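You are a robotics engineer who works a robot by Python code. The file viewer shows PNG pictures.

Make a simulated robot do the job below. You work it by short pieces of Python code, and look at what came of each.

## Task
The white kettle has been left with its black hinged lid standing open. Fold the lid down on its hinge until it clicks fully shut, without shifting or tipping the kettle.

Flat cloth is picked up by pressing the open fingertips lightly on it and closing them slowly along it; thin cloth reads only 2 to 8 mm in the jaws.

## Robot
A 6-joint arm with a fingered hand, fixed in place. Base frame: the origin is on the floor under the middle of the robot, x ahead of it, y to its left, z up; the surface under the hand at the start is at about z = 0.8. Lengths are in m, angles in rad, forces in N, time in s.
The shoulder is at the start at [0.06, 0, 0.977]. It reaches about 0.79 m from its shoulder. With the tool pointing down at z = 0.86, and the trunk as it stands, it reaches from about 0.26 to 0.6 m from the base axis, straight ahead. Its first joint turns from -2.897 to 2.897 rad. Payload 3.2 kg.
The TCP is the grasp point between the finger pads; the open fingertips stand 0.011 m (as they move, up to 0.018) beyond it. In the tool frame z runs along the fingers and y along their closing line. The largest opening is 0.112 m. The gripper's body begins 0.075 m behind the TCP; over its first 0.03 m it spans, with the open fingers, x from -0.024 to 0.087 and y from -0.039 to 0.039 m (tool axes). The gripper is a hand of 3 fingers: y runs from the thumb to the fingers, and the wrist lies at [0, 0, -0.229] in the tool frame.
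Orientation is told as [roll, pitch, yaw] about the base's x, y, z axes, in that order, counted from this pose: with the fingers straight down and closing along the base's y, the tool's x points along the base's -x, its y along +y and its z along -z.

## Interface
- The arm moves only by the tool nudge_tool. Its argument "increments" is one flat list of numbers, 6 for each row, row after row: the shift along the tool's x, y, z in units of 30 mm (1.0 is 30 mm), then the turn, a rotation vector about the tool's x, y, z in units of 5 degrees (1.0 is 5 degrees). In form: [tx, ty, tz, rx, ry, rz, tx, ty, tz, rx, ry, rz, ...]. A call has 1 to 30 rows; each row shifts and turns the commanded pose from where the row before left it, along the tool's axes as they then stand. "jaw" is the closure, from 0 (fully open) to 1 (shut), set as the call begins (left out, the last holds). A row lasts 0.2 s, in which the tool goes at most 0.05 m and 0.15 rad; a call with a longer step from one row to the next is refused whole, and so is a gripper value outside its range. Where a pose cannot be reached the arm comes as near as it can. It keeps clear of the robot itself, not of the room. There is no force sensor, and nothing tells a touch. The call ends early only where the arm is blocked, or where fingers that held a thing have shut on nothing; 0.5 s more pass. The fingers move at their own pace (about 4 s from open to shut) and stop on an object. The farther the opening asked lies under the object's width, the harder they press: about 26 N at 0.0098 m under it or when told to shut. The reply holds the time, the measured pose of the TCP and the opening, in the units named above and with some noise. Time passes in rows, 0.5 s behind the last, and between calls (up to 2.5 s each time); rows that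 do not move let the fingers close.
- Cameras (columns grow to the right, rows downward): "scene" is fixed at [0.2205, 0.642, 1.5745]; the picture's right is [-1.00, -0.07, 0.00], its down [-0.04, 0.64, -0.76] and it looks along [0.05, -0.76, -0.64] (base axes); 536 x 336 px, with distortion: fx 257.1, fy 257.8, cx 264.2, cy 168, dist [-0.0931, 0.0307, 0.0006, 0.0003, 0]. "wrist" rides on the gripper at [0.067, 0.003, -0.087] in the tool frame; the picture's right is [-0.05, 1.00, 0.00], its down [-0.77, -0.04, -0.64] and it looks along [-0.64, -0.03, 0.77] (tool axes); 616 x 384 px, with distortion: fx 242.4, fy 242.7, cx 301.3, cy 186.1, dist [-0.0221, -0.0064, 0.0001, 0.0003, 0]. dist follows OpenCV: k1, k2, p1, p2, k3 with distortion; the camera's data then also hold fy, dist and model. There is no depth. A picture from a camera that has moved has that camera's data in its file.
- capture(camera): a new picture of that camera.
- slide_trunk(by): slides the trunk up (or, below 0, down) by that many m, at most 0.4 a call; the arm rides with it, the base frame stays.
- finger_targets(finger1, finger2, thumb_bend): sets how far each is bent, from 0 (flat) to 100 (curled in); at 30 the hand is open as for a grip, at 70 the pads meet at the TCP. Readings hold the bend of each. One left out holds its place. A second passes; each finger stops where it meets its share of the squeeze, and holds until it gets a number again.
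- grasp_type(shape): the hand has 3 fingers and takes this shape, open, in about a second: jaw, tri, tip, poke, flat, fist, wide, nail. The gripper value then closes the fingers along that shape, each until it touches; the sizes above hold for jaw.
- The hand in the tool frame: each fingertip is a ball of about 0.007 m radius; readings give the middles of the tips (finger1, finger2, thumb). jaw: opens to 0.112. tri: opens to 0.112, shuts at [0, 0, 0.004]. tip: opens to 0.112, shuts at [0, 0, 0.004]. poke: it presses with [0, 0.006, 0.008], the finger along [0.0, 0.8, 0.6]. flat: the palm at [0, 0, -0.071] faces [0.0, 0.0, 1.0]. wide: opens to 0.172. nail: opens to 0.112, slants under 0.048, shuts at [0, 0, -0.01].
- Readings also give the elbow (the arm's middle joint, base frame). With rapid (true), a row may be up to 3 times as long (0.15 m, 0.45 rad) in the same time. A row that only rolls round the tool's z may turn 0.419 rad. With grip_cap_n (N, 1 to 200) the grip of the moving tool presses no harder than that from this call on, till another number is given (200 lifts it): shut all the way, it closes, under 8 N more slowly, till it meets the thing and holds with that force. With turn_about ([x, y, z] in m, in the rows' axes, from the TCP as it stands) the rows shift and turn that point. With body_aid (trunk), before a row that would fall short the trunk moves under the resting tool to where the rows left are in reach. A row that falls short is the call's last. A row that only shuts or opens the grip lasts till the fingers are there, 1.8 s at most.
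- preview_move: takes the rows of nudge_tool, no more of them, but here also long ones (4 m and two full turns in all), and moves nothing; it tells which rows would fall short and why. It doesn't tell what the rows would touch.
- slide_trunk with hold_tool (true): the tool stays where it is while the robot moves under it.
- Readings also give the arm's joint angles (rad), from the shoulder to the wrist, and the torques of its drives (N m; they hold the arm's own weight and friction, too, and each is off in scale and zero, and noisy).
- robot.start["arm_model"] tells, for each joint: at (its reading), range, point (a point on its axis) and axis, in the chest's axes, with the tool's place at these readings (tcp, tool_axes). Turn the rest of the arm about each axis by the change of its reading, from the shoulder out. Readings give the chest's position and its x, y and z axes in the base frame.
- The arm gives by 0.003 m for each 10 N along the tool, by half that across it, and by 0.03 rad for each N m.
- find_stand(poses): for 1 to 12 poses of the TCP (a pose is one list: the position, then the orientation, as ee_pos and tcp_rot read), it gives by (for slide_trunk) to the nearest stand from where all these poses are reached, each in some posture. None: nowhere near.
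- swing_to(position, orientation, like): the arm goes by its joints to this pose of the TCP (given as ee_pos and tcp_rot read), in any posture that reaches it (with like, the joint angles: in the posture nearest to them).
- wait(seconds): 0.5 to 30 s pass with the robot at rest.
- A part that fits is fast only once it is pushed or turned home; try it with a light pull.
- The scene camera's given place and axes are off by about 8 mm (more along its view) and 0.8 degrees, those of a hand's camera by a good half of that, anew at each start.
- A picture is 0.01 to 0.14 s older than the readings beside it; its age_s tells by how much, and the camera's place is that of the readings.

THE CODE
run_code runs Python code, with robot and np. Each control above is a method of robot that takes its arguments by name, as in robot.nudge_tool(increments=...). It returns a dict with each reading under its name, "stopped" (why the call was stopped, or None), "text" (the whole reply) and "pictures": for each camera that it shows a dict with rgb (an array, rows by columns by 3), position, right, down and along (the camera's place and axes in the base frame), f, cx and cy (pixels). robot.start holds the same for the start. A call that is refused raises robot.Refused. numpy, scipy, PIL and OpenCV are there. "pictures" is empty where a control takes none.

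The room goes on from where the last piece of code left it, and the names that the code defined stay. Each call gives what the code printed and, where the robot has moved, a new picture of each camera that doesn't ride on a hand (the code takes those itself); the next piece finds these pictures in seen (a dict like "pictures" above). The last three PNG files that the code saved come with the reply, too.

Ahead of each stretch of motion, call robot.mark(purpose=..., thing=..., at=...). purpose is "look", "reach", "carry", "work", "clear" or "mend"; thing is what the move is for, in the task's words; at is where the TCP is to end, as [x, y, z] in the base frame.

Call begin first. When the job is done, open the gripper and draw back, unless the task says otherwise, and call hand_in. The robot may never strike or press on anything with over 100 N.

Request:
begin()

```text
The code runs in /workdir/runs/start0.
t: 0.0
ee_pos: [0.2251, -0.2256, 1.1911]
tcp_rot: [0.001, -0.003, 0.004]
grip_width: 0.112
shape: jaw
bend: [30.0, 30.0, 30.0]
fingertips: [[0.0102, 0.062, 0.0043], [-0.0104, 0.0618, 0.0053], [0.0001, -0.0628, 0.0038]]
joint angles: [0.941, 0.108, 0.0, 0.974, -1.285, 2.852, 2.484]
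joint torques: [-0.18, -4.96, 0.01, -4.13, -0.02, -0.02, 0.03]
elbow: [0.0981, -0.0556, 1.2664]
trunk travel left (down, up): [-0.46, 0.13]
chest position: [-0.0002, 0.0006, 0.9767]
chest axes: [[1.0, 0.0004, 0.0001], [-0.0004, 1.0, 0.0], [-0.0001, 0.0, 1.0]]
at 0 s; pictures: scene
```

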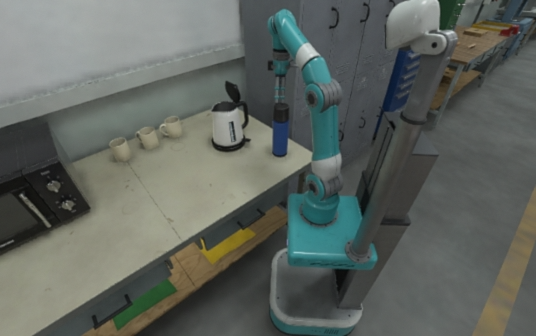

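```python
from PIL import Image
import cv2
print(robot.start.keys())
print(robot.start['arm_model'])
s=robot.capture(camera='scene'); w=robot.capture(camera='wrist')
S0=s['pictures']['scene']; W0=w['pictures']['wrist']
for p in (S0,W0):
    print({k:v for k,v in p.items() if k!='rgb'})
def save(p,name,box=None,k=3):
    im=Image.fromarray(np.asarray(p['rgb']).astype(np.uint8))
    if box: im=im.crop(box)
    im=im.resize((im.width*k,im.height*k),Image.BICUBIC); im.save(name)
save(S0,'s0.png',k=3)
save(S0,'s0c.png',(190,60,310,170),k=9)
save(W0,'w0.png',k=2)
```

```text
dict_keys(['stopped', 'text', 't', 'ee_pos', 'tcp_rot', 'grip_width', 'shape', 'bend', 'fingertips', 'joint angles', 'joint torques', 'elbow', 'trunk travel left (down, up)', 'chest position', 'chest axes', 'pictures', 'arm_model'])
{'at': [0.94126, 0.10821, 0.0, 0.97442, -1.28543, 2.85204, 2.48413], 'range': [[-2.86234, 2.86234], [-1.46608, 2.05949], [0.0, 0.0], [0.03491, 2.56563], [-2.86234, 2.86234], [-2.86234, 2.86234], [-3.00197, 3.00197]], 'point': [[0.06, 0.0, -0.1522], [0.0601, 0.0, 0.0001], [0.0657, -0.0078, 0.0883], [0.0987, -0.0531, 0.2904], [0.1328, -0.0999, 0.3596], [0.2252, -0.2267, 0.4429], [0.2253, -0.2267, 0.3729]], 'axis': [[-0.0001, 0.0, -1.0], [0.8083, 0.5887, 0.0], [0.0, 0.0, 0.0], [0.8083, 0.5887, 0.0], [0.5199, -0.7139, 0.469], [0.6866, -0.5286, -0.4993], [0.0017, 0.0004, -1.0]], 'slides': [False, False, False, False, False, False, False], 'tcp': [0.2256, -0.2266, 0.2142], 'tool_axes': [[-1.0, -0.0005, -0.0017], [-0.0005, 1.0, 0.0004], [0.0017, 0.0004, -1.0]]}
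{'position': array([0.2205, 0.642 , 1.5745]), 'right': array([-0.9976, -0.0689,  0.    ]), 'down': array([-0.0444,  0.6432, -0.7644]), 'along': array([ 0.0526, -0.7626, -0.6448]), 'f': 257.1, 'cx': 264.2, 'cy': 168.0, 'fy': 257.8, 'dist': array([-0.0931,  0.0307,  0.0006,  0.0003,  0.    ]), 'model': 'radial', 'age_s': 0.098}
{'position': array([ 0.1605, -0.2236,  1.2758]), 'right': array([0.0446, 0.9991, 0.0013]), 'down': array([ 0.7706, -0.0351,  0.6364]), 'along': array([ 0.6359, -0.0274, -0.7713]), 'f': 242.4, 'cx': 301.3, 'cy': 186.1, 'fy': 242.7, 'dist': array([-0.0221, -0.0064,  0.0001,  0.0003,  0.    ]), 'model': 'radial', 'age_s': 0.044}
at 0 s; pictures: s0.png, s0c.png, w0.png
```

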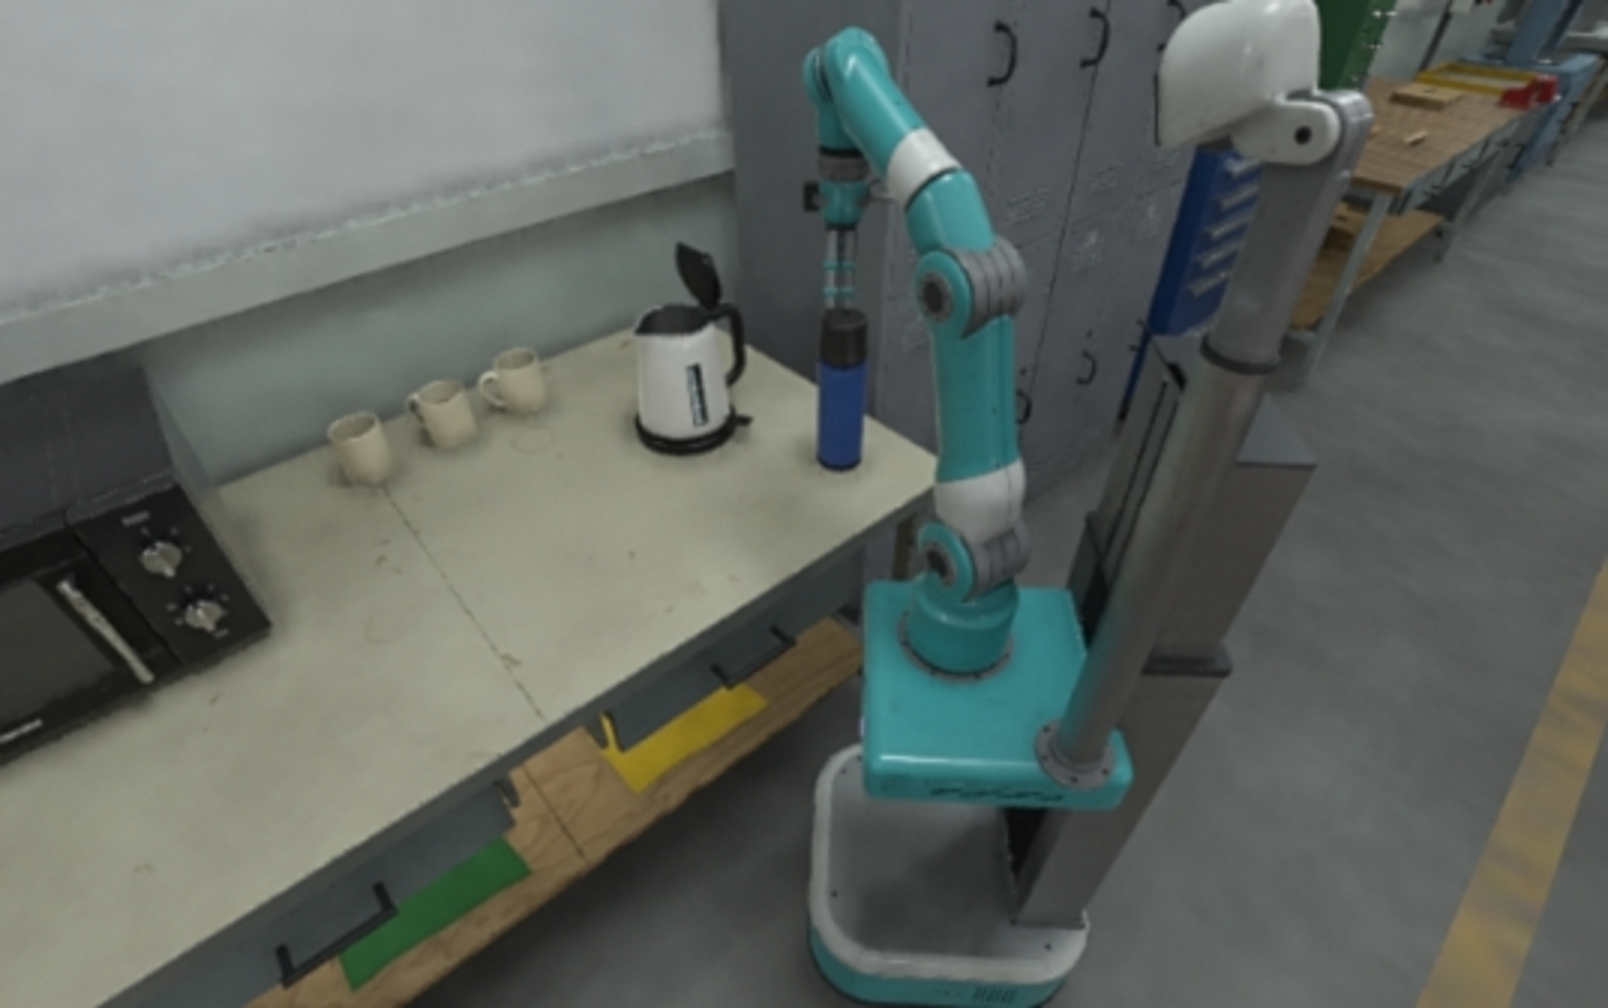

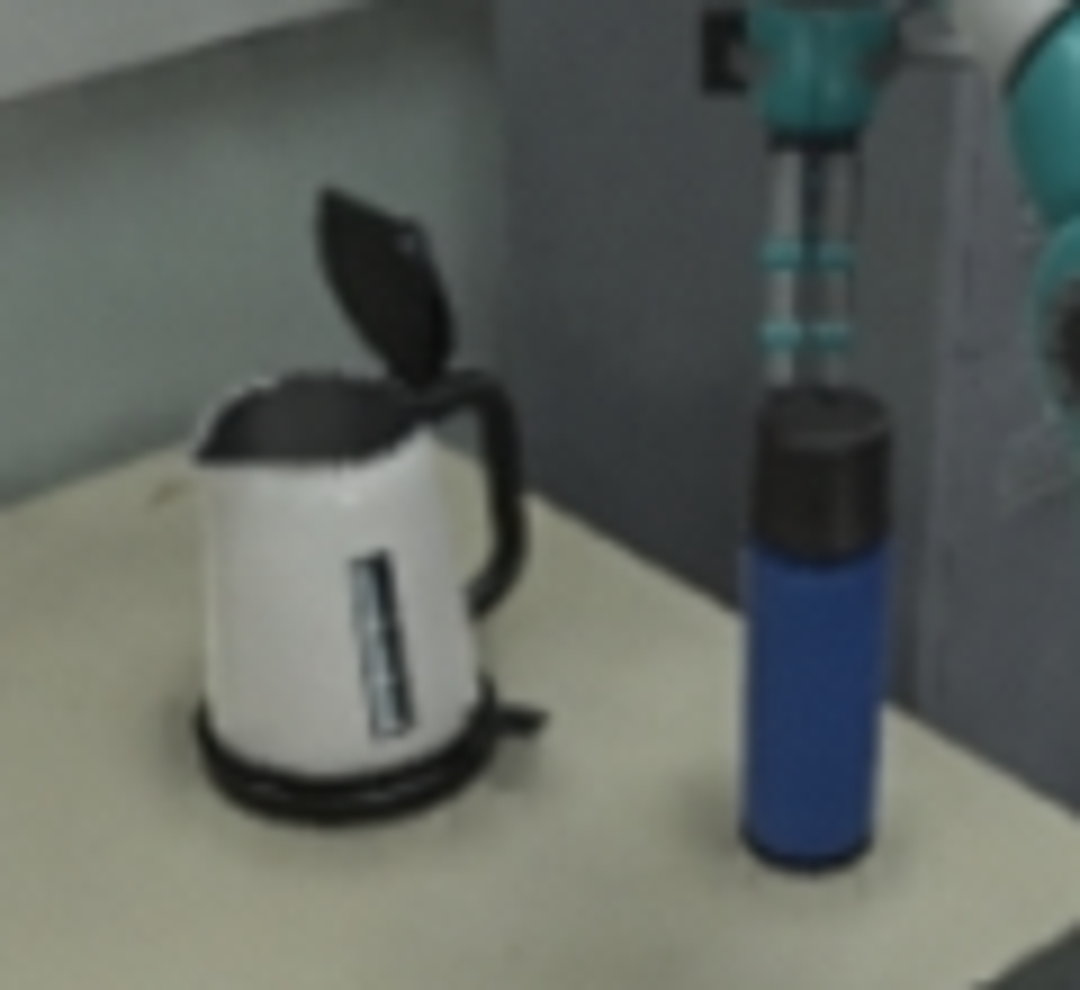

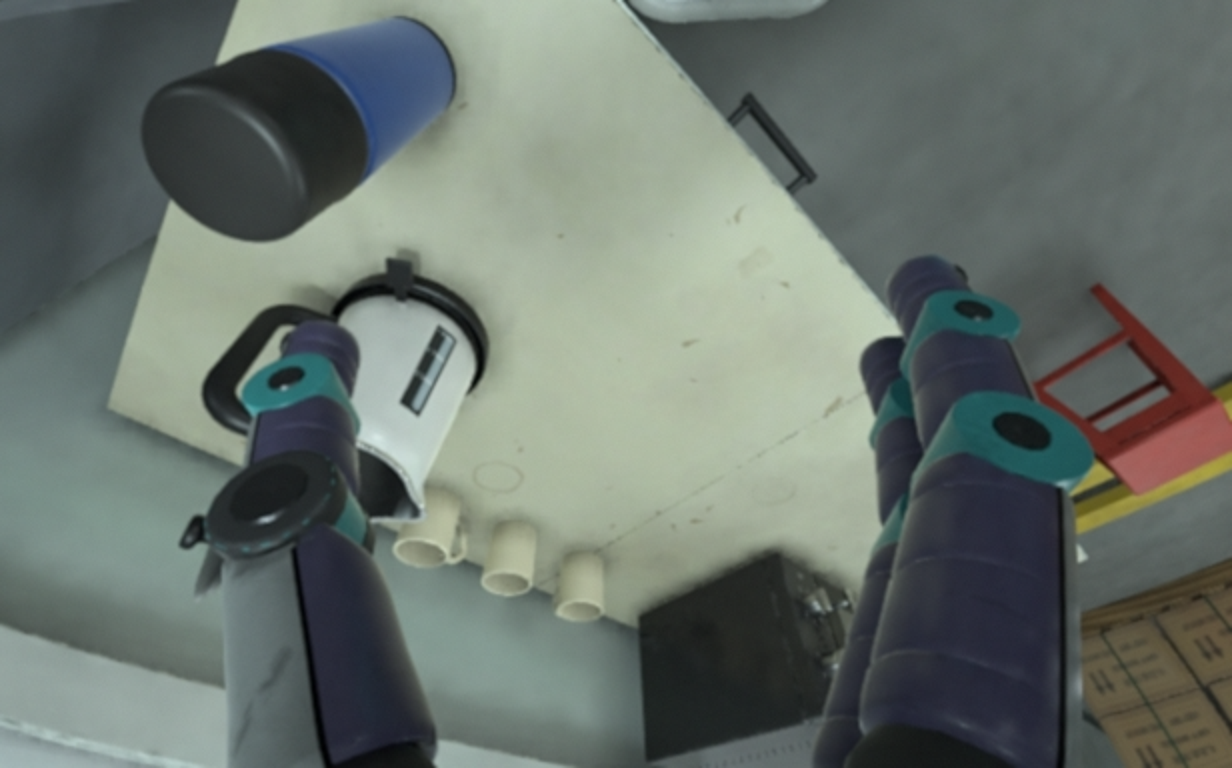

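```python
from scipy.spatial.transform import Rotation as Rot
from PIL import ImageDraw
def avgcap(cam,n=8):
    ps=[robot.capture(camera=cam)['pictures'][cam] for _ in range(n)]
    p=dict(ps[-1]); p['rgb']=np.mean([np.asarray(q['rgb'],float) for q in ps],0)
    for k in ('position','right','down','along'): p[k]=np.mean([q[k] for q in ps],0)
    return p
def KD(p): return np.array([[p['f'],0,p['cx']],[0,p['fy'],p['cy']],[0,0,1.]]),np.array(p['dist'],float)
def ray(p,uv):
    K,D=KD(p); n=cv2.undistortPoints(np.array([[uv]],float),K,D)[0,0]
    d=p['right']*n[0]+p['down']*n[1]+p['along']; return np.array(p['position']),d/np.linalg.norm(d)
def proj(p,X):
    X=np.atleast_2d(X)-p['position']; C=np.c_[X@p['right'],X@p['down'],X@p['along']]
    K,D=KD(p); return cv2.projectPoints(C.reshape(-1,1,3),np.zeros(3),np.zeros(3),K,D)[0][:,0]
def onz(p,uv,z):
    o,d=ray(p,uv); return o+d*(z-o[2])/d[2]
def tri(*obs):
    A=np.zeros((3,3));b=np.zeros(3);rs=[ray(p,uv) for p,uv in obs]
    for o,d in rs:
        M=np.eye(3)-np.outer(d,d);A+=M;b+=M@o
    X=np.linalg.solve(A,b); return X.round(4),[round(float(np.linalg.norm(np.cross(X-o,d))),4) for o,d in rs]
def show(p,name,box,k=8,gamma=1.0,pts=None,grid=10):
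    a=(255*(np.asarray(p['rgb'],float)/255)**gamma).clip(0,255).astype(np.uint8)
    im=Image.fromarray(a).crop(box); im=im.resize((im.width*k,im.height*k),Image.LANCZOS)
    d=ImageDraw.Draw(im)
    f=lambda u,v:((u-box[0]+.5)*k,(v-box[1]+.5)*k)
    if grid:
        for u in range(-(-box[0]//grid)*grid,box[2],grid):
            x,_=f(u,0); d.line([(x,0),(x,8)],fill='yellow'); d.text((x+2,8),str(u),fill='yellow')
            for v in range(-(-box[1]//grid)*grid,box[3],grid):
                x,y=f(u,v); d.ellipse([x-1,y-1,x+1,y+1],fill='yellow')
        for v in range(-(-box[1]//grid)*grid,box[3],grid):
            _,y=f(0,v); d.text((2,y),str(v),fill='yellow')
    if pts is not None:
        for X,c in pts:
            for u,v in proj(p,X):
                x,y=f(u,v); d.ellipse([x-1.5,y-1.5,x+1.5,y+1.5],fill=c)
    im.save(name)
S0=avgcap('scene');W0=avgcap('wrist')
show(S0,'a.png',(200,70,265,160),k=12,gamma=0.55)
show(W0,'b.png',(75,110,260,310),k=5,gamma=0.7)
print(robot.capture(camera='wrist').get('t'))
```

```text
None
at 0 s; pictures: a.png, b.png
```

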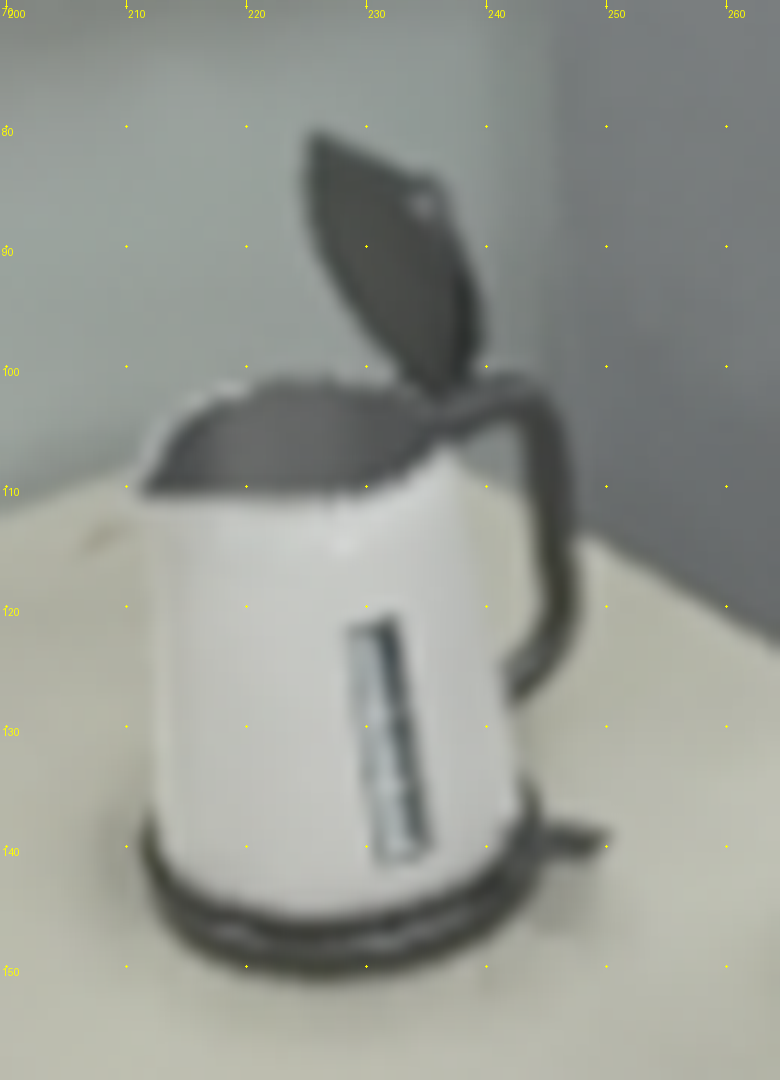

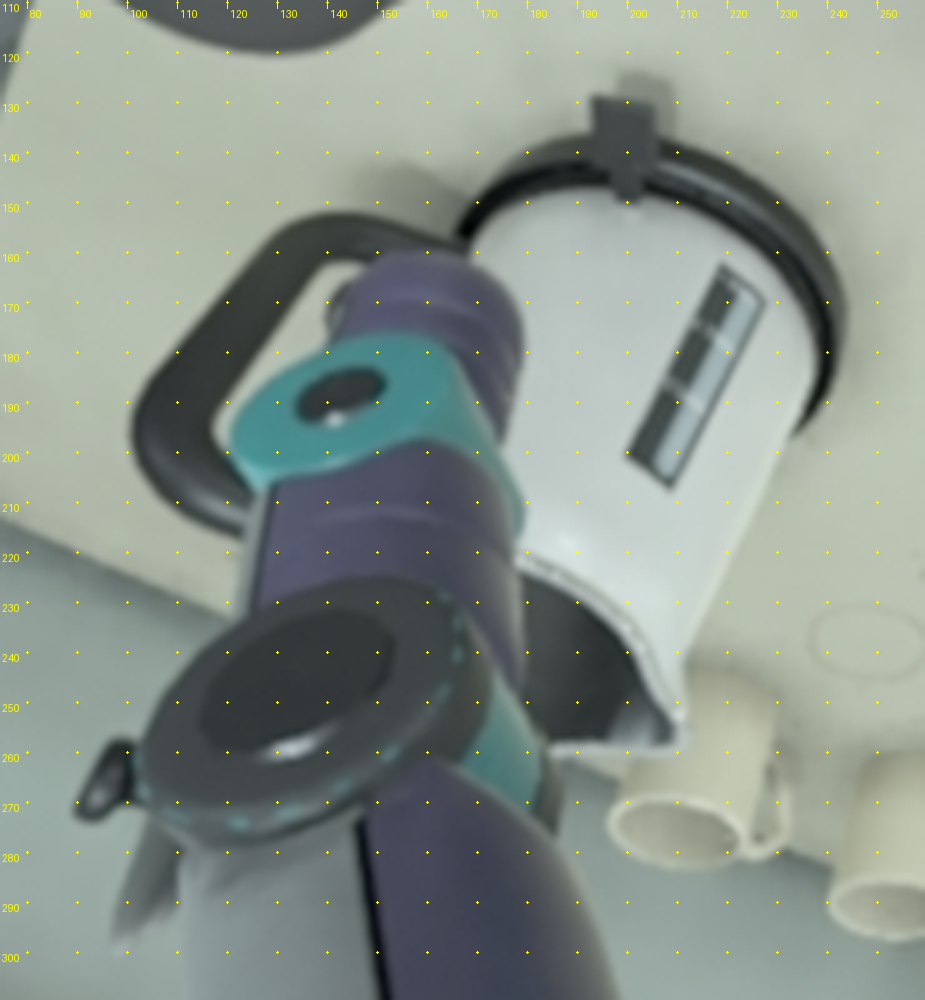

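```python
F={'spout':((211.3,110.5),(211.5,258)),'wtl':((228.3,121.7),(209,207.5)),'wtr':((232.5,120.7),(199.5,201.5)),
'wbl':((231,141.7),(228,169.5)),'wbr':((235.5,141),(219,162)),'switch':((250,139),(193,129)),'lidtip':((225.7,80.3),(97,297)),
'knob':((235,86),(95,266)),'bottletop':((281,105.6),(112,81)),'mug3':((171.5,119.5),(209.5,275.5)),'mug1':((117.5,141),(289,304.5)),'ring':((177.5,146.5),(248.5,238)),'spot':((210.3,184.7),(344,171))}
for k,(a,b) in F.items(): print(k,tri((S0,a),(W0,b)))
```

```text
spout (array([ 0.5365, -0.4054,  1.0191]), [0.001, 0.001])
wtl (array([ 0.4616, -0.4043,  0.9635]), [0.0009, 0.0009])
wtr (array([ 0.4442, -0.4157,  0.964 ]), [0.0003, 0.0003])
wbl (array([ 0.4545, -0.3926,  0.8578]), [0.0017, 0.0017])
wbr (array([ 0.4359, -0.4079,  0.8535]), [0.0003, 0.0003])
switch (array([ 0.3662, -0.4445,  0.8429]), [0.0022, 0.0022])
lidtip (array([ 0.4847, -0.5313,  1.1155]), [0.0003, 0.0003])
knob (array([ 0.4401, -0.5209,  1.093 ]), [0.0009, 0.0009])
bottletop (array([ 0.2157, -0.39  ,  1.061 ]), [0.0026, 0.0026])
mug3 (array([ 0.7963, -0.52  ,  0.9001]), [0.0008, 0.0008])
mug1 (array([ 0.989 , -0.3025,  0.9018]), [0.0019, 0.0019])
ring (array([ 0.7471, -0.4112,  0.8045]), [0.0003, 0.0003])
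spot (array([ 0.506 , -0.1367,  0.8078]), [0.0013, 0.0013])
at 0 s; pictures: none, as the robot has not moved
```

```python
from scipy.optimize import least_squares
def fitc(obs,x0):
    def r(x): return [np.linalg.norm(onz(p,uv,x[2])[:2]-x[:2])-x[3] for p,uv in obs]
    s=least_squares(r,x0); return s.x.round(4),np.round(s.fun,4)
print(fitc([(S0,u) for u in [(211.5,141),(214,146.5),(220,150),(226,151.2),(233,150),(240,146.7),(244,142)]]+[(W0,u) for u in [(180,141),(190,136.5),(210,138.5),(220,143),(230,150),(240,161),(244,172)]],[.48,-.46,.8,.08]))
print(fitc([(S0,u) for u in [(220,101.7),(225,101),(231,102),(235.8,105.5),(233,109.7),(228,111.4),(222,111.4),(214,105)]]+[(W0,u) for u in [(180,222),(190,226.5),(200,235)]],[.48,-.46,1.01,.06]))
for uv in [(242,101.5),(246,108),(246,120),(236,103)]:
    o,d=ray(S0,uv); print(uv,[ (o+d*(y-o[1])/d[1]).round(3).tolist()+proj(W0,o+d*(y-o[1])/d[1])[0].round().tolist() for y in (-.5,-.53,-.56,-.59)])
print('table corner',onz(W0,(54,203.5),.803),onz(W0,(120,0),.803),onz(W0,(310,0),.803),onz(W0,(440,150),.803),onz(W0,(319,314),.803))
```

```text
(array([ 0.484 , -0.4603,  0.8177,  0.0883]), array([ 0.001 , -0.0027, -0.0001,  0.0034, -0.0008, -0.0046, -0.0054,
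        0.0004,  0.0038,  0.0029,  0.0013,  0.0001,  0.0006,  0.0001]))
(array([ 0.4865, -0.4615,  1.0148,  0.0551]), array([ 0.0017,  0.0017, -0.0028, -0.0011,  0.0019,  0.002 , -0.0028,
       -0.0008,  0.    ,  0.0004, -0.0002]))
(242, 101.5) [[0.407, -0.5, 1.023, 125.0, 212.0], [0.412, -0.53, 1.008, 113.0, 208.0], [0.417, -0.56, 0.994, 103.0, 204.0], [0.422, -0.59, 0.979, 93.0, 201.0]]
(246, 108) [[0.389, -0.5, 0.989, 131.0, 188.0], [0.393, -0.53, 0.973, 120.0, 185.0], [0.398, -0.56, 0.958, 110.0, 182.0], [0.402, -0.59, 0.943, 100.0, 179.0]]
(246, 120) [[0.392, -0.5, 0.922, 152.0, 165.0], [0.396, -0.53, 0.905, 142.0, 163.0], [0.401, -0.56, 0.887, 133.0, 160.0], [0.405, -0.59, 0.87, 124.0, 158.0]]
(236, 103) [[0.437, -0.5, 1.014, 137.0, 221.0], [0.443, -0.53, 0.999, 126.0, 217.0], [0.448, -0.56, 0.985, 116.0, 214.0], [0.454, -0.59, 0.97, 107.0, 211.0]]
table corner [ 0.58138553 -0.93055624  0.803     ] [ 0.15568097 -0.51050911  0.803     ] [ 0.17430574 -0.21009058  0.803     ] [0.45859191 0.07898657 0.803     ] [ 1.30329235 -0.19378754  0.803     ]
at 0 s; pictures: none, as the robot has not moved
```

```python
C=np.array([.486,-.461,1.016]); az=np.radians(46)
def frame(az): return np.array([np.cos(az),np.sin(az),0]),np.array([np.sin(az),-np.cos(az),0]),np.array([0,0,1.])
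f,r,up=frame(az)
t=np.linspace(0,2*np.pi,60)
def lid(th,R=.056):
    H=C-f*R; e=f*np.cos(th)+up*np.sin(th); return H+e*R+R*(np.outer(np.cos(t),e)+np.outer(np.sin(t),r))
pts=[(lid(0),'red'),(lid(np.radians(65)),'lime'),(lid(np.radians(80)),'cyan'),(lid(np.radians(95)),'magenta')]
show(S0,'a.png',(200,70,265,160),k=12,gamma=0.55,pts=pts)
show(W0,'b.png',(75,110,260,330),k=4,gamma=0.7,pts=pts)
def onplane(p,uv,P,n):
    o,d=ray(p,uv); return o+d*((P-o)@n)/(d@n)
for uv in [(225.7,80.3),(235,86),(236,103),(242,101),(247,110),(211.3,110.5)]:
    X=onplane(S0,uv,C,r); print(uv,X.round(3),((X-C)@f).round(3),proj(W0,X).round())
R0=np.diag([-1.,1,-1])
def Rof(rpy): return Rot.from_euler('xyz',rpy).as_matrix()@R0
def rpyof(R): return Rot.from_matrix(R@R0.T).as_euler('xyz')
def Rtool(yaw,tilt): return Rof([0,-tilt,yaw])
def rows(p0,Ra,poses):
    out=[];p=np.array(p0);R=Ra
    for q,Q in poses:
        out+=list(R.T@(q-p)/.03)+list(Rot.from_matrix(R.T@Q).as_rotvec()/np.radians(5)); p,R=q,Q
    return [float(x) for x in out]
def line(p0,Ra,p1,Rb,n,ease=True):
    rv=Rot.from_matrix(Ra.T@Rb).as_rotvec(); o=[]
    for i in range(1,n+1):
        s=i/n
        if ease: s=.5*s+.5*(3*s*s-2*s**3)
        o.append((p0+(p1-p0)*s,Ra@Rot.from_rotvec(rv*s).as_matrix()))
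    return o
p0=np.array(robot.start['ee_pos']);Ra=Rof(robot.start['tcp_rot'])
for tilt in (35,45,50,55):
    Rw=Rtool(az-np.pi/2,np.radians(tilt)); 
    way=[C-f*.125-r*.09+up*.12,C-f*.11+up*.105,C-f*.02+up*.10,C+f*.035+up*.01]
    print(tilt,Rw[:,2].round(2),robot.find_stand(poses=[list(map(float,list(q)+list(rpyof(Rw)))) for q in way])['text'])
    print(robot.preview_move(increments=rows(p0,Ra,[(q,Rw) for q in way]))['text'])
```

```text
(225.7, 80.3) [ 0.472 -0.475  1.137] -0.02 [[121. 308.]]
(235, 86) [ 0.438 -0.511  1.096] -0.069 [[100. 267.]]
(236, 103) [ 0.439 -0.51   1.009] -0.068 [[134. 220.]]
(242, 101) [ 0.413 -0.537  1.008] -0.105 [[110. 208.]]
(247, 110) [ 0.393 -0.558  0.948] -0.134 [[113. 176.]]
(211.3, 110.5) [ 0.538 -0.408  1.019] 0.074 [[210. 259.]]
35 [ 0.41 -0.4  -0.82] by: None
would fall short: row 1, 2, 3, 4 (row 1: joint 6 at its end (1 is at the shoulder); short by 0.202 m and 0.681 rad; another posture of the arm reaches the last pose; with body_aid the robot looks for a place from which the rows are in reach)
fingertips at the last pose, as now bent (base frame): [[0.549, -0.39, 1.016], [0.561, -0.401, 1.027], [0.467, -0.485, 1.022]]
45 [ 0.51 -0.49 -0.71] by: 0.1
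would fall short: row 1, 2, 3, 4 (row 1: joint 6 at its end (1 is at the shoulder); short by 0.216 m and 0.82 rad; another posture of the arm reaches the last pose; with body_aid the robot looks for a place from which the rows are in reach)
fingertips at the last pose, as now bent (base frame): [[0.55, -0.391, 1.015], [0.561, -0.401, 1.029], [0.468, -0.485, 1.023]]
50 [ 0.55 -0.53 -0.64] by: 0.1
would fall short: row 1, 2, 3, 4 (row 1: joint 6 at its end (1 is at the shoulder); short by 0.22 m and 0.873 rad; another posture of the arm reaches the last pose; with body_aid the robot looks for a place from which the rows are in reach)
fingertips at the last pose, as now bent (base frame): [[0.551, -0.392, 1.015], [0.56, -0.401, 1.03], [0.468, -0.485, 1.023]]
55 [ 0.59 -0.57 -0.57] by: 0.1
would fall short: row 1, 2, 3, 4 (row 1: joint 6 at its end (1 is at the shoulder); short by 0.224 m and 0.942 rad; another posture of the arm reaches the last pose; with body_aid the robot looks for a place from which the rows are in reach)
fingertips at the last pose, as now bent (base frame): [[0.552, -0.392, 1.014], [0.56, -0.4, 1.031], [0.468, -0.485, 1.023]]
at 0 s; pictures: scene, a.png, b.png
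```

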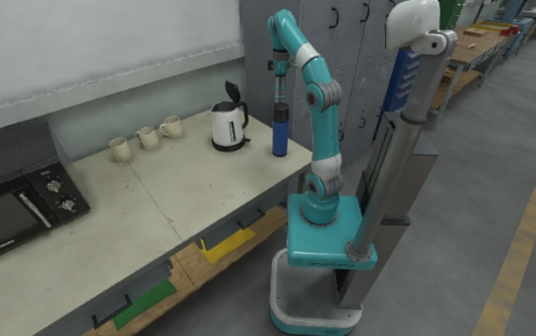

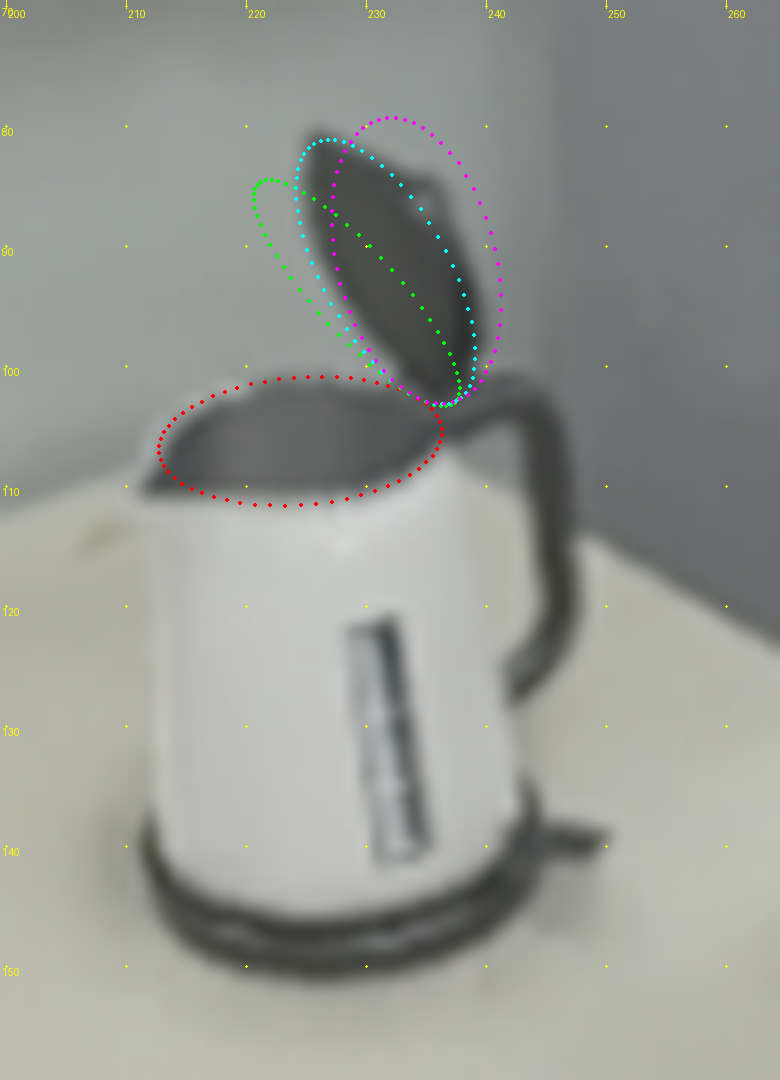

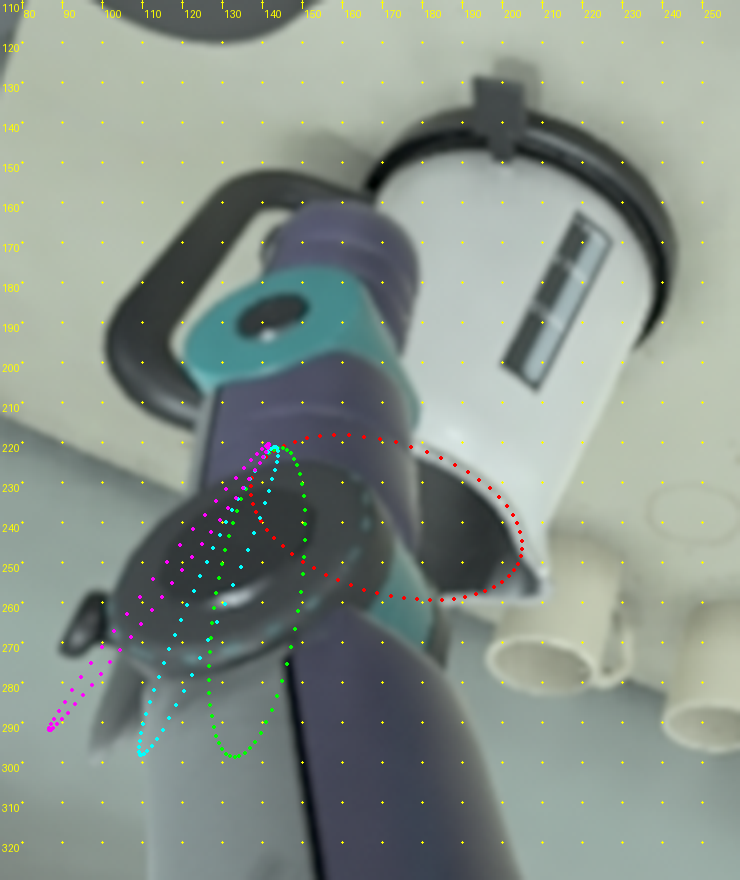

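```python
M=robot.start['arm_model']; AT=np.array(M['at']);RG=np.array(M['range']);PT=np.array(M['point']);AX=np.array(M['axis'])
TA=np.array(M['tool_axes']).T; idx=[0,1,3,4,5,6]
def fk(q,cz=.9767,full=False):
    R=np.eye(3);t=np.zeros(3);P=[]
    for i in idx:
        a=AX[i]/np.linalg.norm(AX[i]);Ri=Rot.from_rotvec(a*(q[i]-AT[i])).as_matrix()
        P.append(R@PT[i]+t+[0,0,cz])
        t=t+R@(PT[i]-Ri@PT[i]);R=R@Ri
    o=(R@np.array(M['tcp'])+t+[0,0,cz],R@TA)
    return o+(np.array(P),) if full else o
def ik(p,R,q0,cz=.9767):
    def res(x):
        q=np.zeros(7);q[idx]=x;a,B=fk(q,cz);return np.r_[a-p,.2*Rot.from_matrix(B.T@R).as_rotvec()]
    s=least_squares(res,np.array(q0)[idx]);q=np.zeros(7);q[idx]=s.x;return q,np.linalg.norm(s.fun)
for cz in (.9767,1.0767):
  for tilt in (45,55,65):
    Rw=Rtool(az-np.pi/2,np.radians(tilt));q=AT.copy();pp,RR=p0,Ra
    print('cz',cz,'tilt',tilt)
    q,e=ik(p0,Ra,q,cz);print('   ',q.round(2),round(e,4))
    for wq in way:
        for a,B in line(pp,RR,wq,Rw,6): q,e=ik(a,B,q,cz)
        pp,RR=wq,Rw; print('   ',q.round(2),round(e,4))
```

```text
cz 0.9767 tilt 45
    [ 0.94  0.1   0.    0.98 -1.28  2.85  2.48] 0.0
    [1.17 0.42 0.   1.03 0.03 1.15 3.91] 0.0
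    [ 1.07  0.9   0.    0.24 -0.19  1.43  4.01] 0.0094
    [ 0.89  0.77  0.    0.5  -0.27  1.29  4.22] 0.0
    [ 0.77  0.63  0.    1.1  -0.19  0.73  4.52] 0.0
cz 0.9767 tilt 55
    [ 0.94  0.1   0.    0.98 -1.28  2.85  2.48] 0.0
    [1.2  0.31 0.   1.32 0.37 0.79 3.78] 0.0
    [1.09 0.65 0.   0.81 0.14 0.9  4.01] 0.0
    [ 0.89  0.54  0.    1.03 -0.01  0.72  4.31] 0.0
    [ 0.77  0.54  0.    1.37 -0.07  0.31  4.63] 0.0
cz 0.9767 tilt 65
    [ 0.94  0.1   0.    0.98 -1.28  2.85  2.48] 0.0
    [1.22 0.24 0.   1.55 0.89 0.56 3.39] 0.0
    [1.1  0.54 0.   1.15 0.61 0.53 3.74] 0.0
    [0.9  0.45 0.   1.3  0.37 0.32 4.14] 0.0
    [0.77 0.51 0.   1.56 3.1  0.07 1.58] 0.0
cz 1.0767 tilt 45
    [ 0.94 -0.05  0.    1.57 -0.65  1.98  3.12] 0.0
    [1.17 0.4  0.   1.44 0.32 0.71 3.81] 0.0
    [1.07 0.74 0.   0.93 0.09 0.86 4.03] 0.0
    [ 0.89  0.65  0.    1.11 -0.03  0.71  4.32] 0.0
    [ 0.77  0.71  0.    1.35 -0.08  0.35  4.62] 0.0
cz 1.0767 tilt 55
    [ 0.94 -0.05  0.    1.57 -0.65  1.98  3.12] 0.0
    [1.2  0.35 0.   1.65 0.88 0.48 3.37] 0.0
    [1.09 0.64 0.   1.23 0.54 0.5  3.77] 0.0
    [0.89 0.56 0.   1.37 0.32 0.31 4.18] 0.0
    [0.77 0.67 0.   1.55 3.09 0.04 1.6 ] 0.0
cz 1.0767 tilt 65
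    [ 0.94 -0.05  0.    1.57 -0.65  1.98  3.12] 0.0
    [1.22 0.33 0.   1.81 1.66 0.48 2.59] 0.0
    [1.1  0.6  0.   1.43 1.47 0.35 2.92] 0.0
    [0.9  0.53 0.   1.56 2.14 0.17 2.43] 0.0
    [0.77 0.68 0.   1.69 3.03 0.42 1.47] 0.0
at 0 s; pictures: none, as the robot has not moved
```

```python
def Rk(tilt,roll=-95): return Rtool(az-np.pi/2,np.radians(tilt))@Rot.from_rotvec([0,0,np.radians(roll)]).as_matrix()
def K3(s_,r_,z_): return C+f*s_+r*r_+up*z_
def loc(X): return np.round((np.asarray(X)-C)@np.c_[f,r,up],4)
way=[(K3(-.055,-.15,.135),Rk(45),11),(K3(-.09,0,.10),Rk(52),6),(K3(-.01,0,.09),Rk(50),4),(K3(.035,0,.015),Rk(42),4)]
q=AT.copy();pp,RR=p0,Ra;allp=[]
for wq,Rw,n in way:
    for a,B in line(pp,RR,wq,Rw,n):
        q,e=ik(a,B,q);allp.append((a,B));print(loc(a),q.round(2),round(e,4))
    pp,RR=wq,Rw;print()
print(robot.preview_move(increments=rows(p0,Ra,allp))['text'])
x=np.array(rows(p0,Ra,allp)).reshape(-1,6);print(np.linalg.norm(x[:,:3],axis=1).max()*.03,np.linalg.norm(x[:,3:],axis=1).max()*np.radians(5))
```

```text
[-0.0144 -0.3397  0.1728] [ 0.93  0.1   0.    0.99 -1.13  2.67  2.6 ] 0.0
[-0.0177 -0.3241  0.1697] [ 0.93  0.1   0.    1.02 -0.99  2.48  2.69] 0.0
[-0.0217 -0.3054  0.166 ] [ 0.92  0.09  0.    1.05 -0.87  2.29  2.75] 0.0
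[-0.0262 -0.2844  0.1618] [ 0.92  0.08  0.    1.1  -0.75  2.09  2.79] 0.0
[-0.031  -0.262   0.1573] [ 0.93  0.07  0.    1.16 -0.63  1.88  2.79] 0.0
[-0.0359 -0.2392  0.1528] [ 0.94  0.07  0.    1.22 -0.52  1.69  2.78] 0.0
[-0.0407 -0.2168  0.1483] [ 0.96  0.07  0.    1.28 -0.41  1.5   2.73] 0.0
[-0.0452 -0.1958  0.1441] [ 0.99  0.07  0.    1.33 -0.3   1.33  2.67] 0.0
[-0.0492 -0.1771  0.1404] [ 1.01  0.09  0.    1.37 -0.19  1.19  2.58] 0.0
[-0.0525 -0.1615  0.1373] [ 1.03  0.1   0.    1.39 -0.09  1.09  2.49] 0.0
[-0.055 -0.15   0.135] [ 1.05  0.12  0.    1.41 -0.01  1.02  2.41] 0.0

[-0.0592 -0.1319  0.1308] [1.05 0.17 0.   1.36 0.   0.99 2.41] 0.0
[-0.0654 -0.1056  0.1246] [1.05 0.26 0.   1.28 0.03 0.96 2.42] 0.0
[-0.0725 -0.075   0.1175] [1.05 0.36 0.   1.18 0.04 0.93 2.42] 0.0
[-0.0796 -0.0444  0.1104] [1.04 0.47 0.   1.04 0.05 0.93 2.42] 0.0
[-0.0858 -0.0181  0.1042] [1.04 0.58 0.   0.9  0.05 0.95 2.42] 0.0
[-0.09 -0.    0.1 ] [1.04 0.67 0.   0.77 0.03 0.98 2.42] 0.0

[-0.0737 -0.      0.098 ] [1.01 0.65 0.   0.81 0.01 0.95 2.47] 0.0
[-0.05   0.     0.095] [ 0.96  0.62  0.    0.86 -0.04  0.92  2.54] 0.0
[-0.0262  0.      0.092 ] [ 0.9   0.61  0.    0.89 -0.09  0.91  2.62] 0.0
[-0.01  0.    0.09] [ 0.87  0.6   0.    0.9  -0.13  0.9   2.67] 0.0

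[-0.0009  0.      0.0748] [ 0.85  0.61  0.    0.93 -0.15  0.89  2.7 ] 0.0
[0.0125 0.     0.0525] [ 0.82  0.63  0.    0.95 -0.18  0.88  2.75] 0.0
[ 0.0259 -0.      0.0302] [ 0.79  0.65  0.    0.97 -0.21  0.88  2.79] 0.0
[0.035 0.    0.015] [ 0.77  0.67  0.    0.98 -0.23  0.89  2.82] 0.0

every row is in reach
fingertips at the last pose, as now bent (base frame): [[0.469, -0.42, 0.986], [0.482, -0.405, 0.985], [0.549, -0.469, 1.07]]
0.032176159071897116 0.13233088793898473
at 0 s; pictures: scene
```

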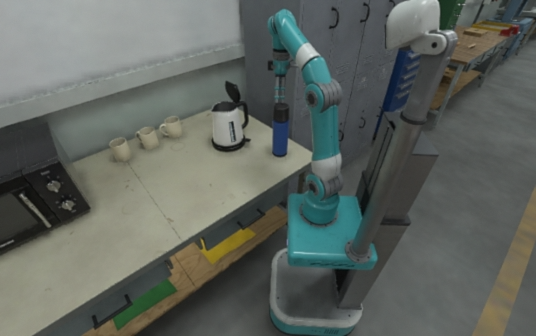

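```python
def go(poses,**k):
    global cp,cR,last
    last=robot.nudge_tool(increments=rows(cp,cR,poses),**k); cp,cR=poses[-1]
    print(last['text']); print('cmd',loc(cp),'meas',loc(last['ee_pos']),'rot err',Rot.from_matrix(cR.T@Rof(last['tcp_rot'])).as_rotvec().round(3))
    return last
cp,cR=p0,Ra
robot.mark(purpose='reach',thing='kettle lid',at=[float(v) for v in K3(-.09,0,.10)])
go(allp[:11],jaw=1.0)
W1=avgcap('wrist',4);save(W1,'w.png',k=2)
```

```text
t: 2.7
ee_pos: [0.3403, -0.3974, 1.1507]
tcp_rot: [-0.782, 0.059, 0.86]
grip_width: 0.0591
shape: jaw
bend: [51.0, 51.0, 47.0]
fingertips: [[0.0106, 0.0327, 0.0051], [-0.0102, 0.0329, 0.0052], [-0.0003, -0.0371, 0.0036]]
joint angles: [1.051, 0.124, 0.0, 1.398, -0.014, 1.021, 2.416]
joint torques: [0.12, -6.56, -0.04, -5.1, 0.18, -0.42, 0.06]
elbow: [0.0949, -0.0628, 1.2658]
joints allow a turn about the tool's z of: [0.524, -5.411]
trunk travel left (down, up): [-0.46, 0.13]
chest position: [-0.0002, 0.0006, 0.9767]
chest axes: [[1.0, 0.0, 0.0001], [0.0, 1.0, -0.0001], [-0.0001, 0.0001, 1.0]]
cmd [-0.055 -0.15   0.135] meas [-0.0555 -0.149   0.1347] rot err [-0.002  0.001  0.005]
at 3 s; pictures: scene, w.png
```

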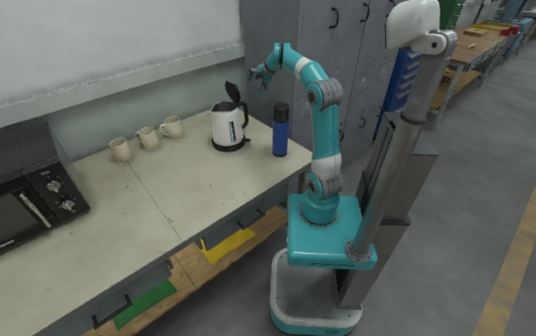

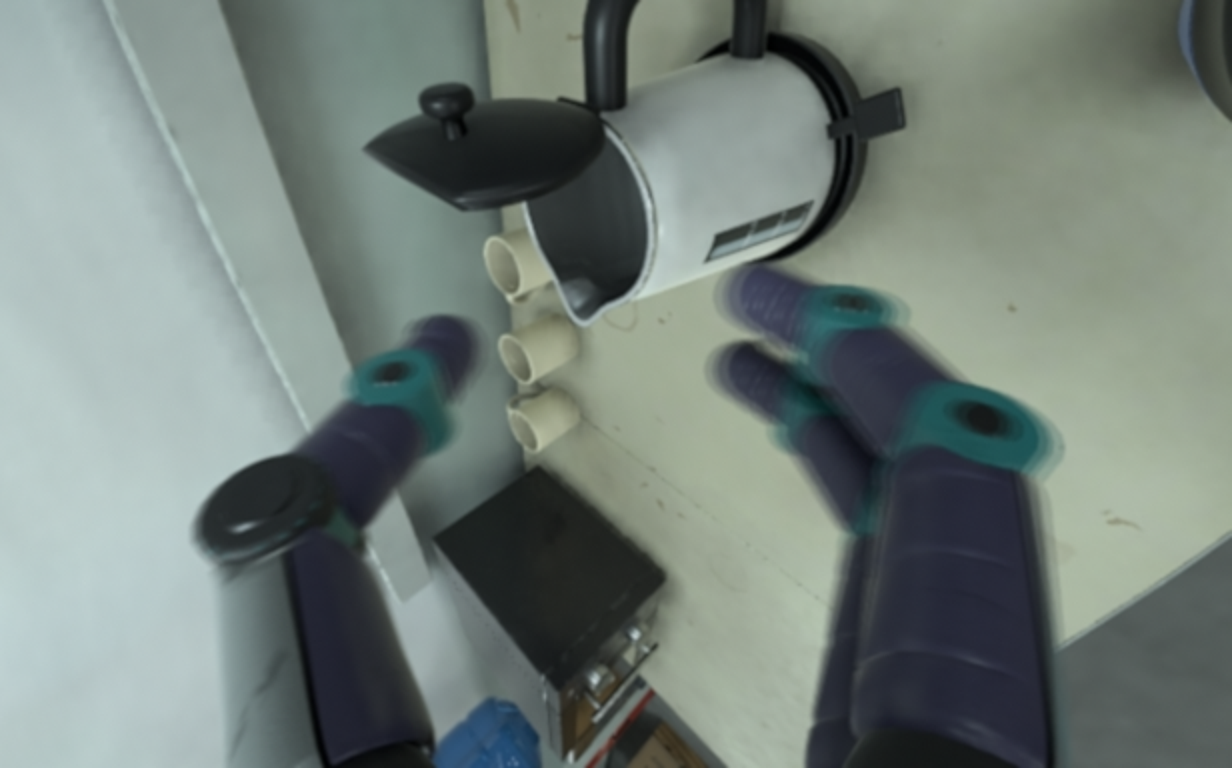

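```python
W1b=avgcap('wrist',4);save(W1b,'w.png',k=2)
S1=avgcap('scene',6)
show(W1,'b.png',(170,0,350,175),k=6,gamma=0.55,pts=[(lid(0),'red'),(lid(np.radians(80)),'cyan')])
show(S1,'a.png',(200,35,310,160),k=8,gamma=0.6,pts=[(np.array([last['ee_pos']]),'red')])
```

```text
at 4 s; pictures: w.png, b.png, a.png
```

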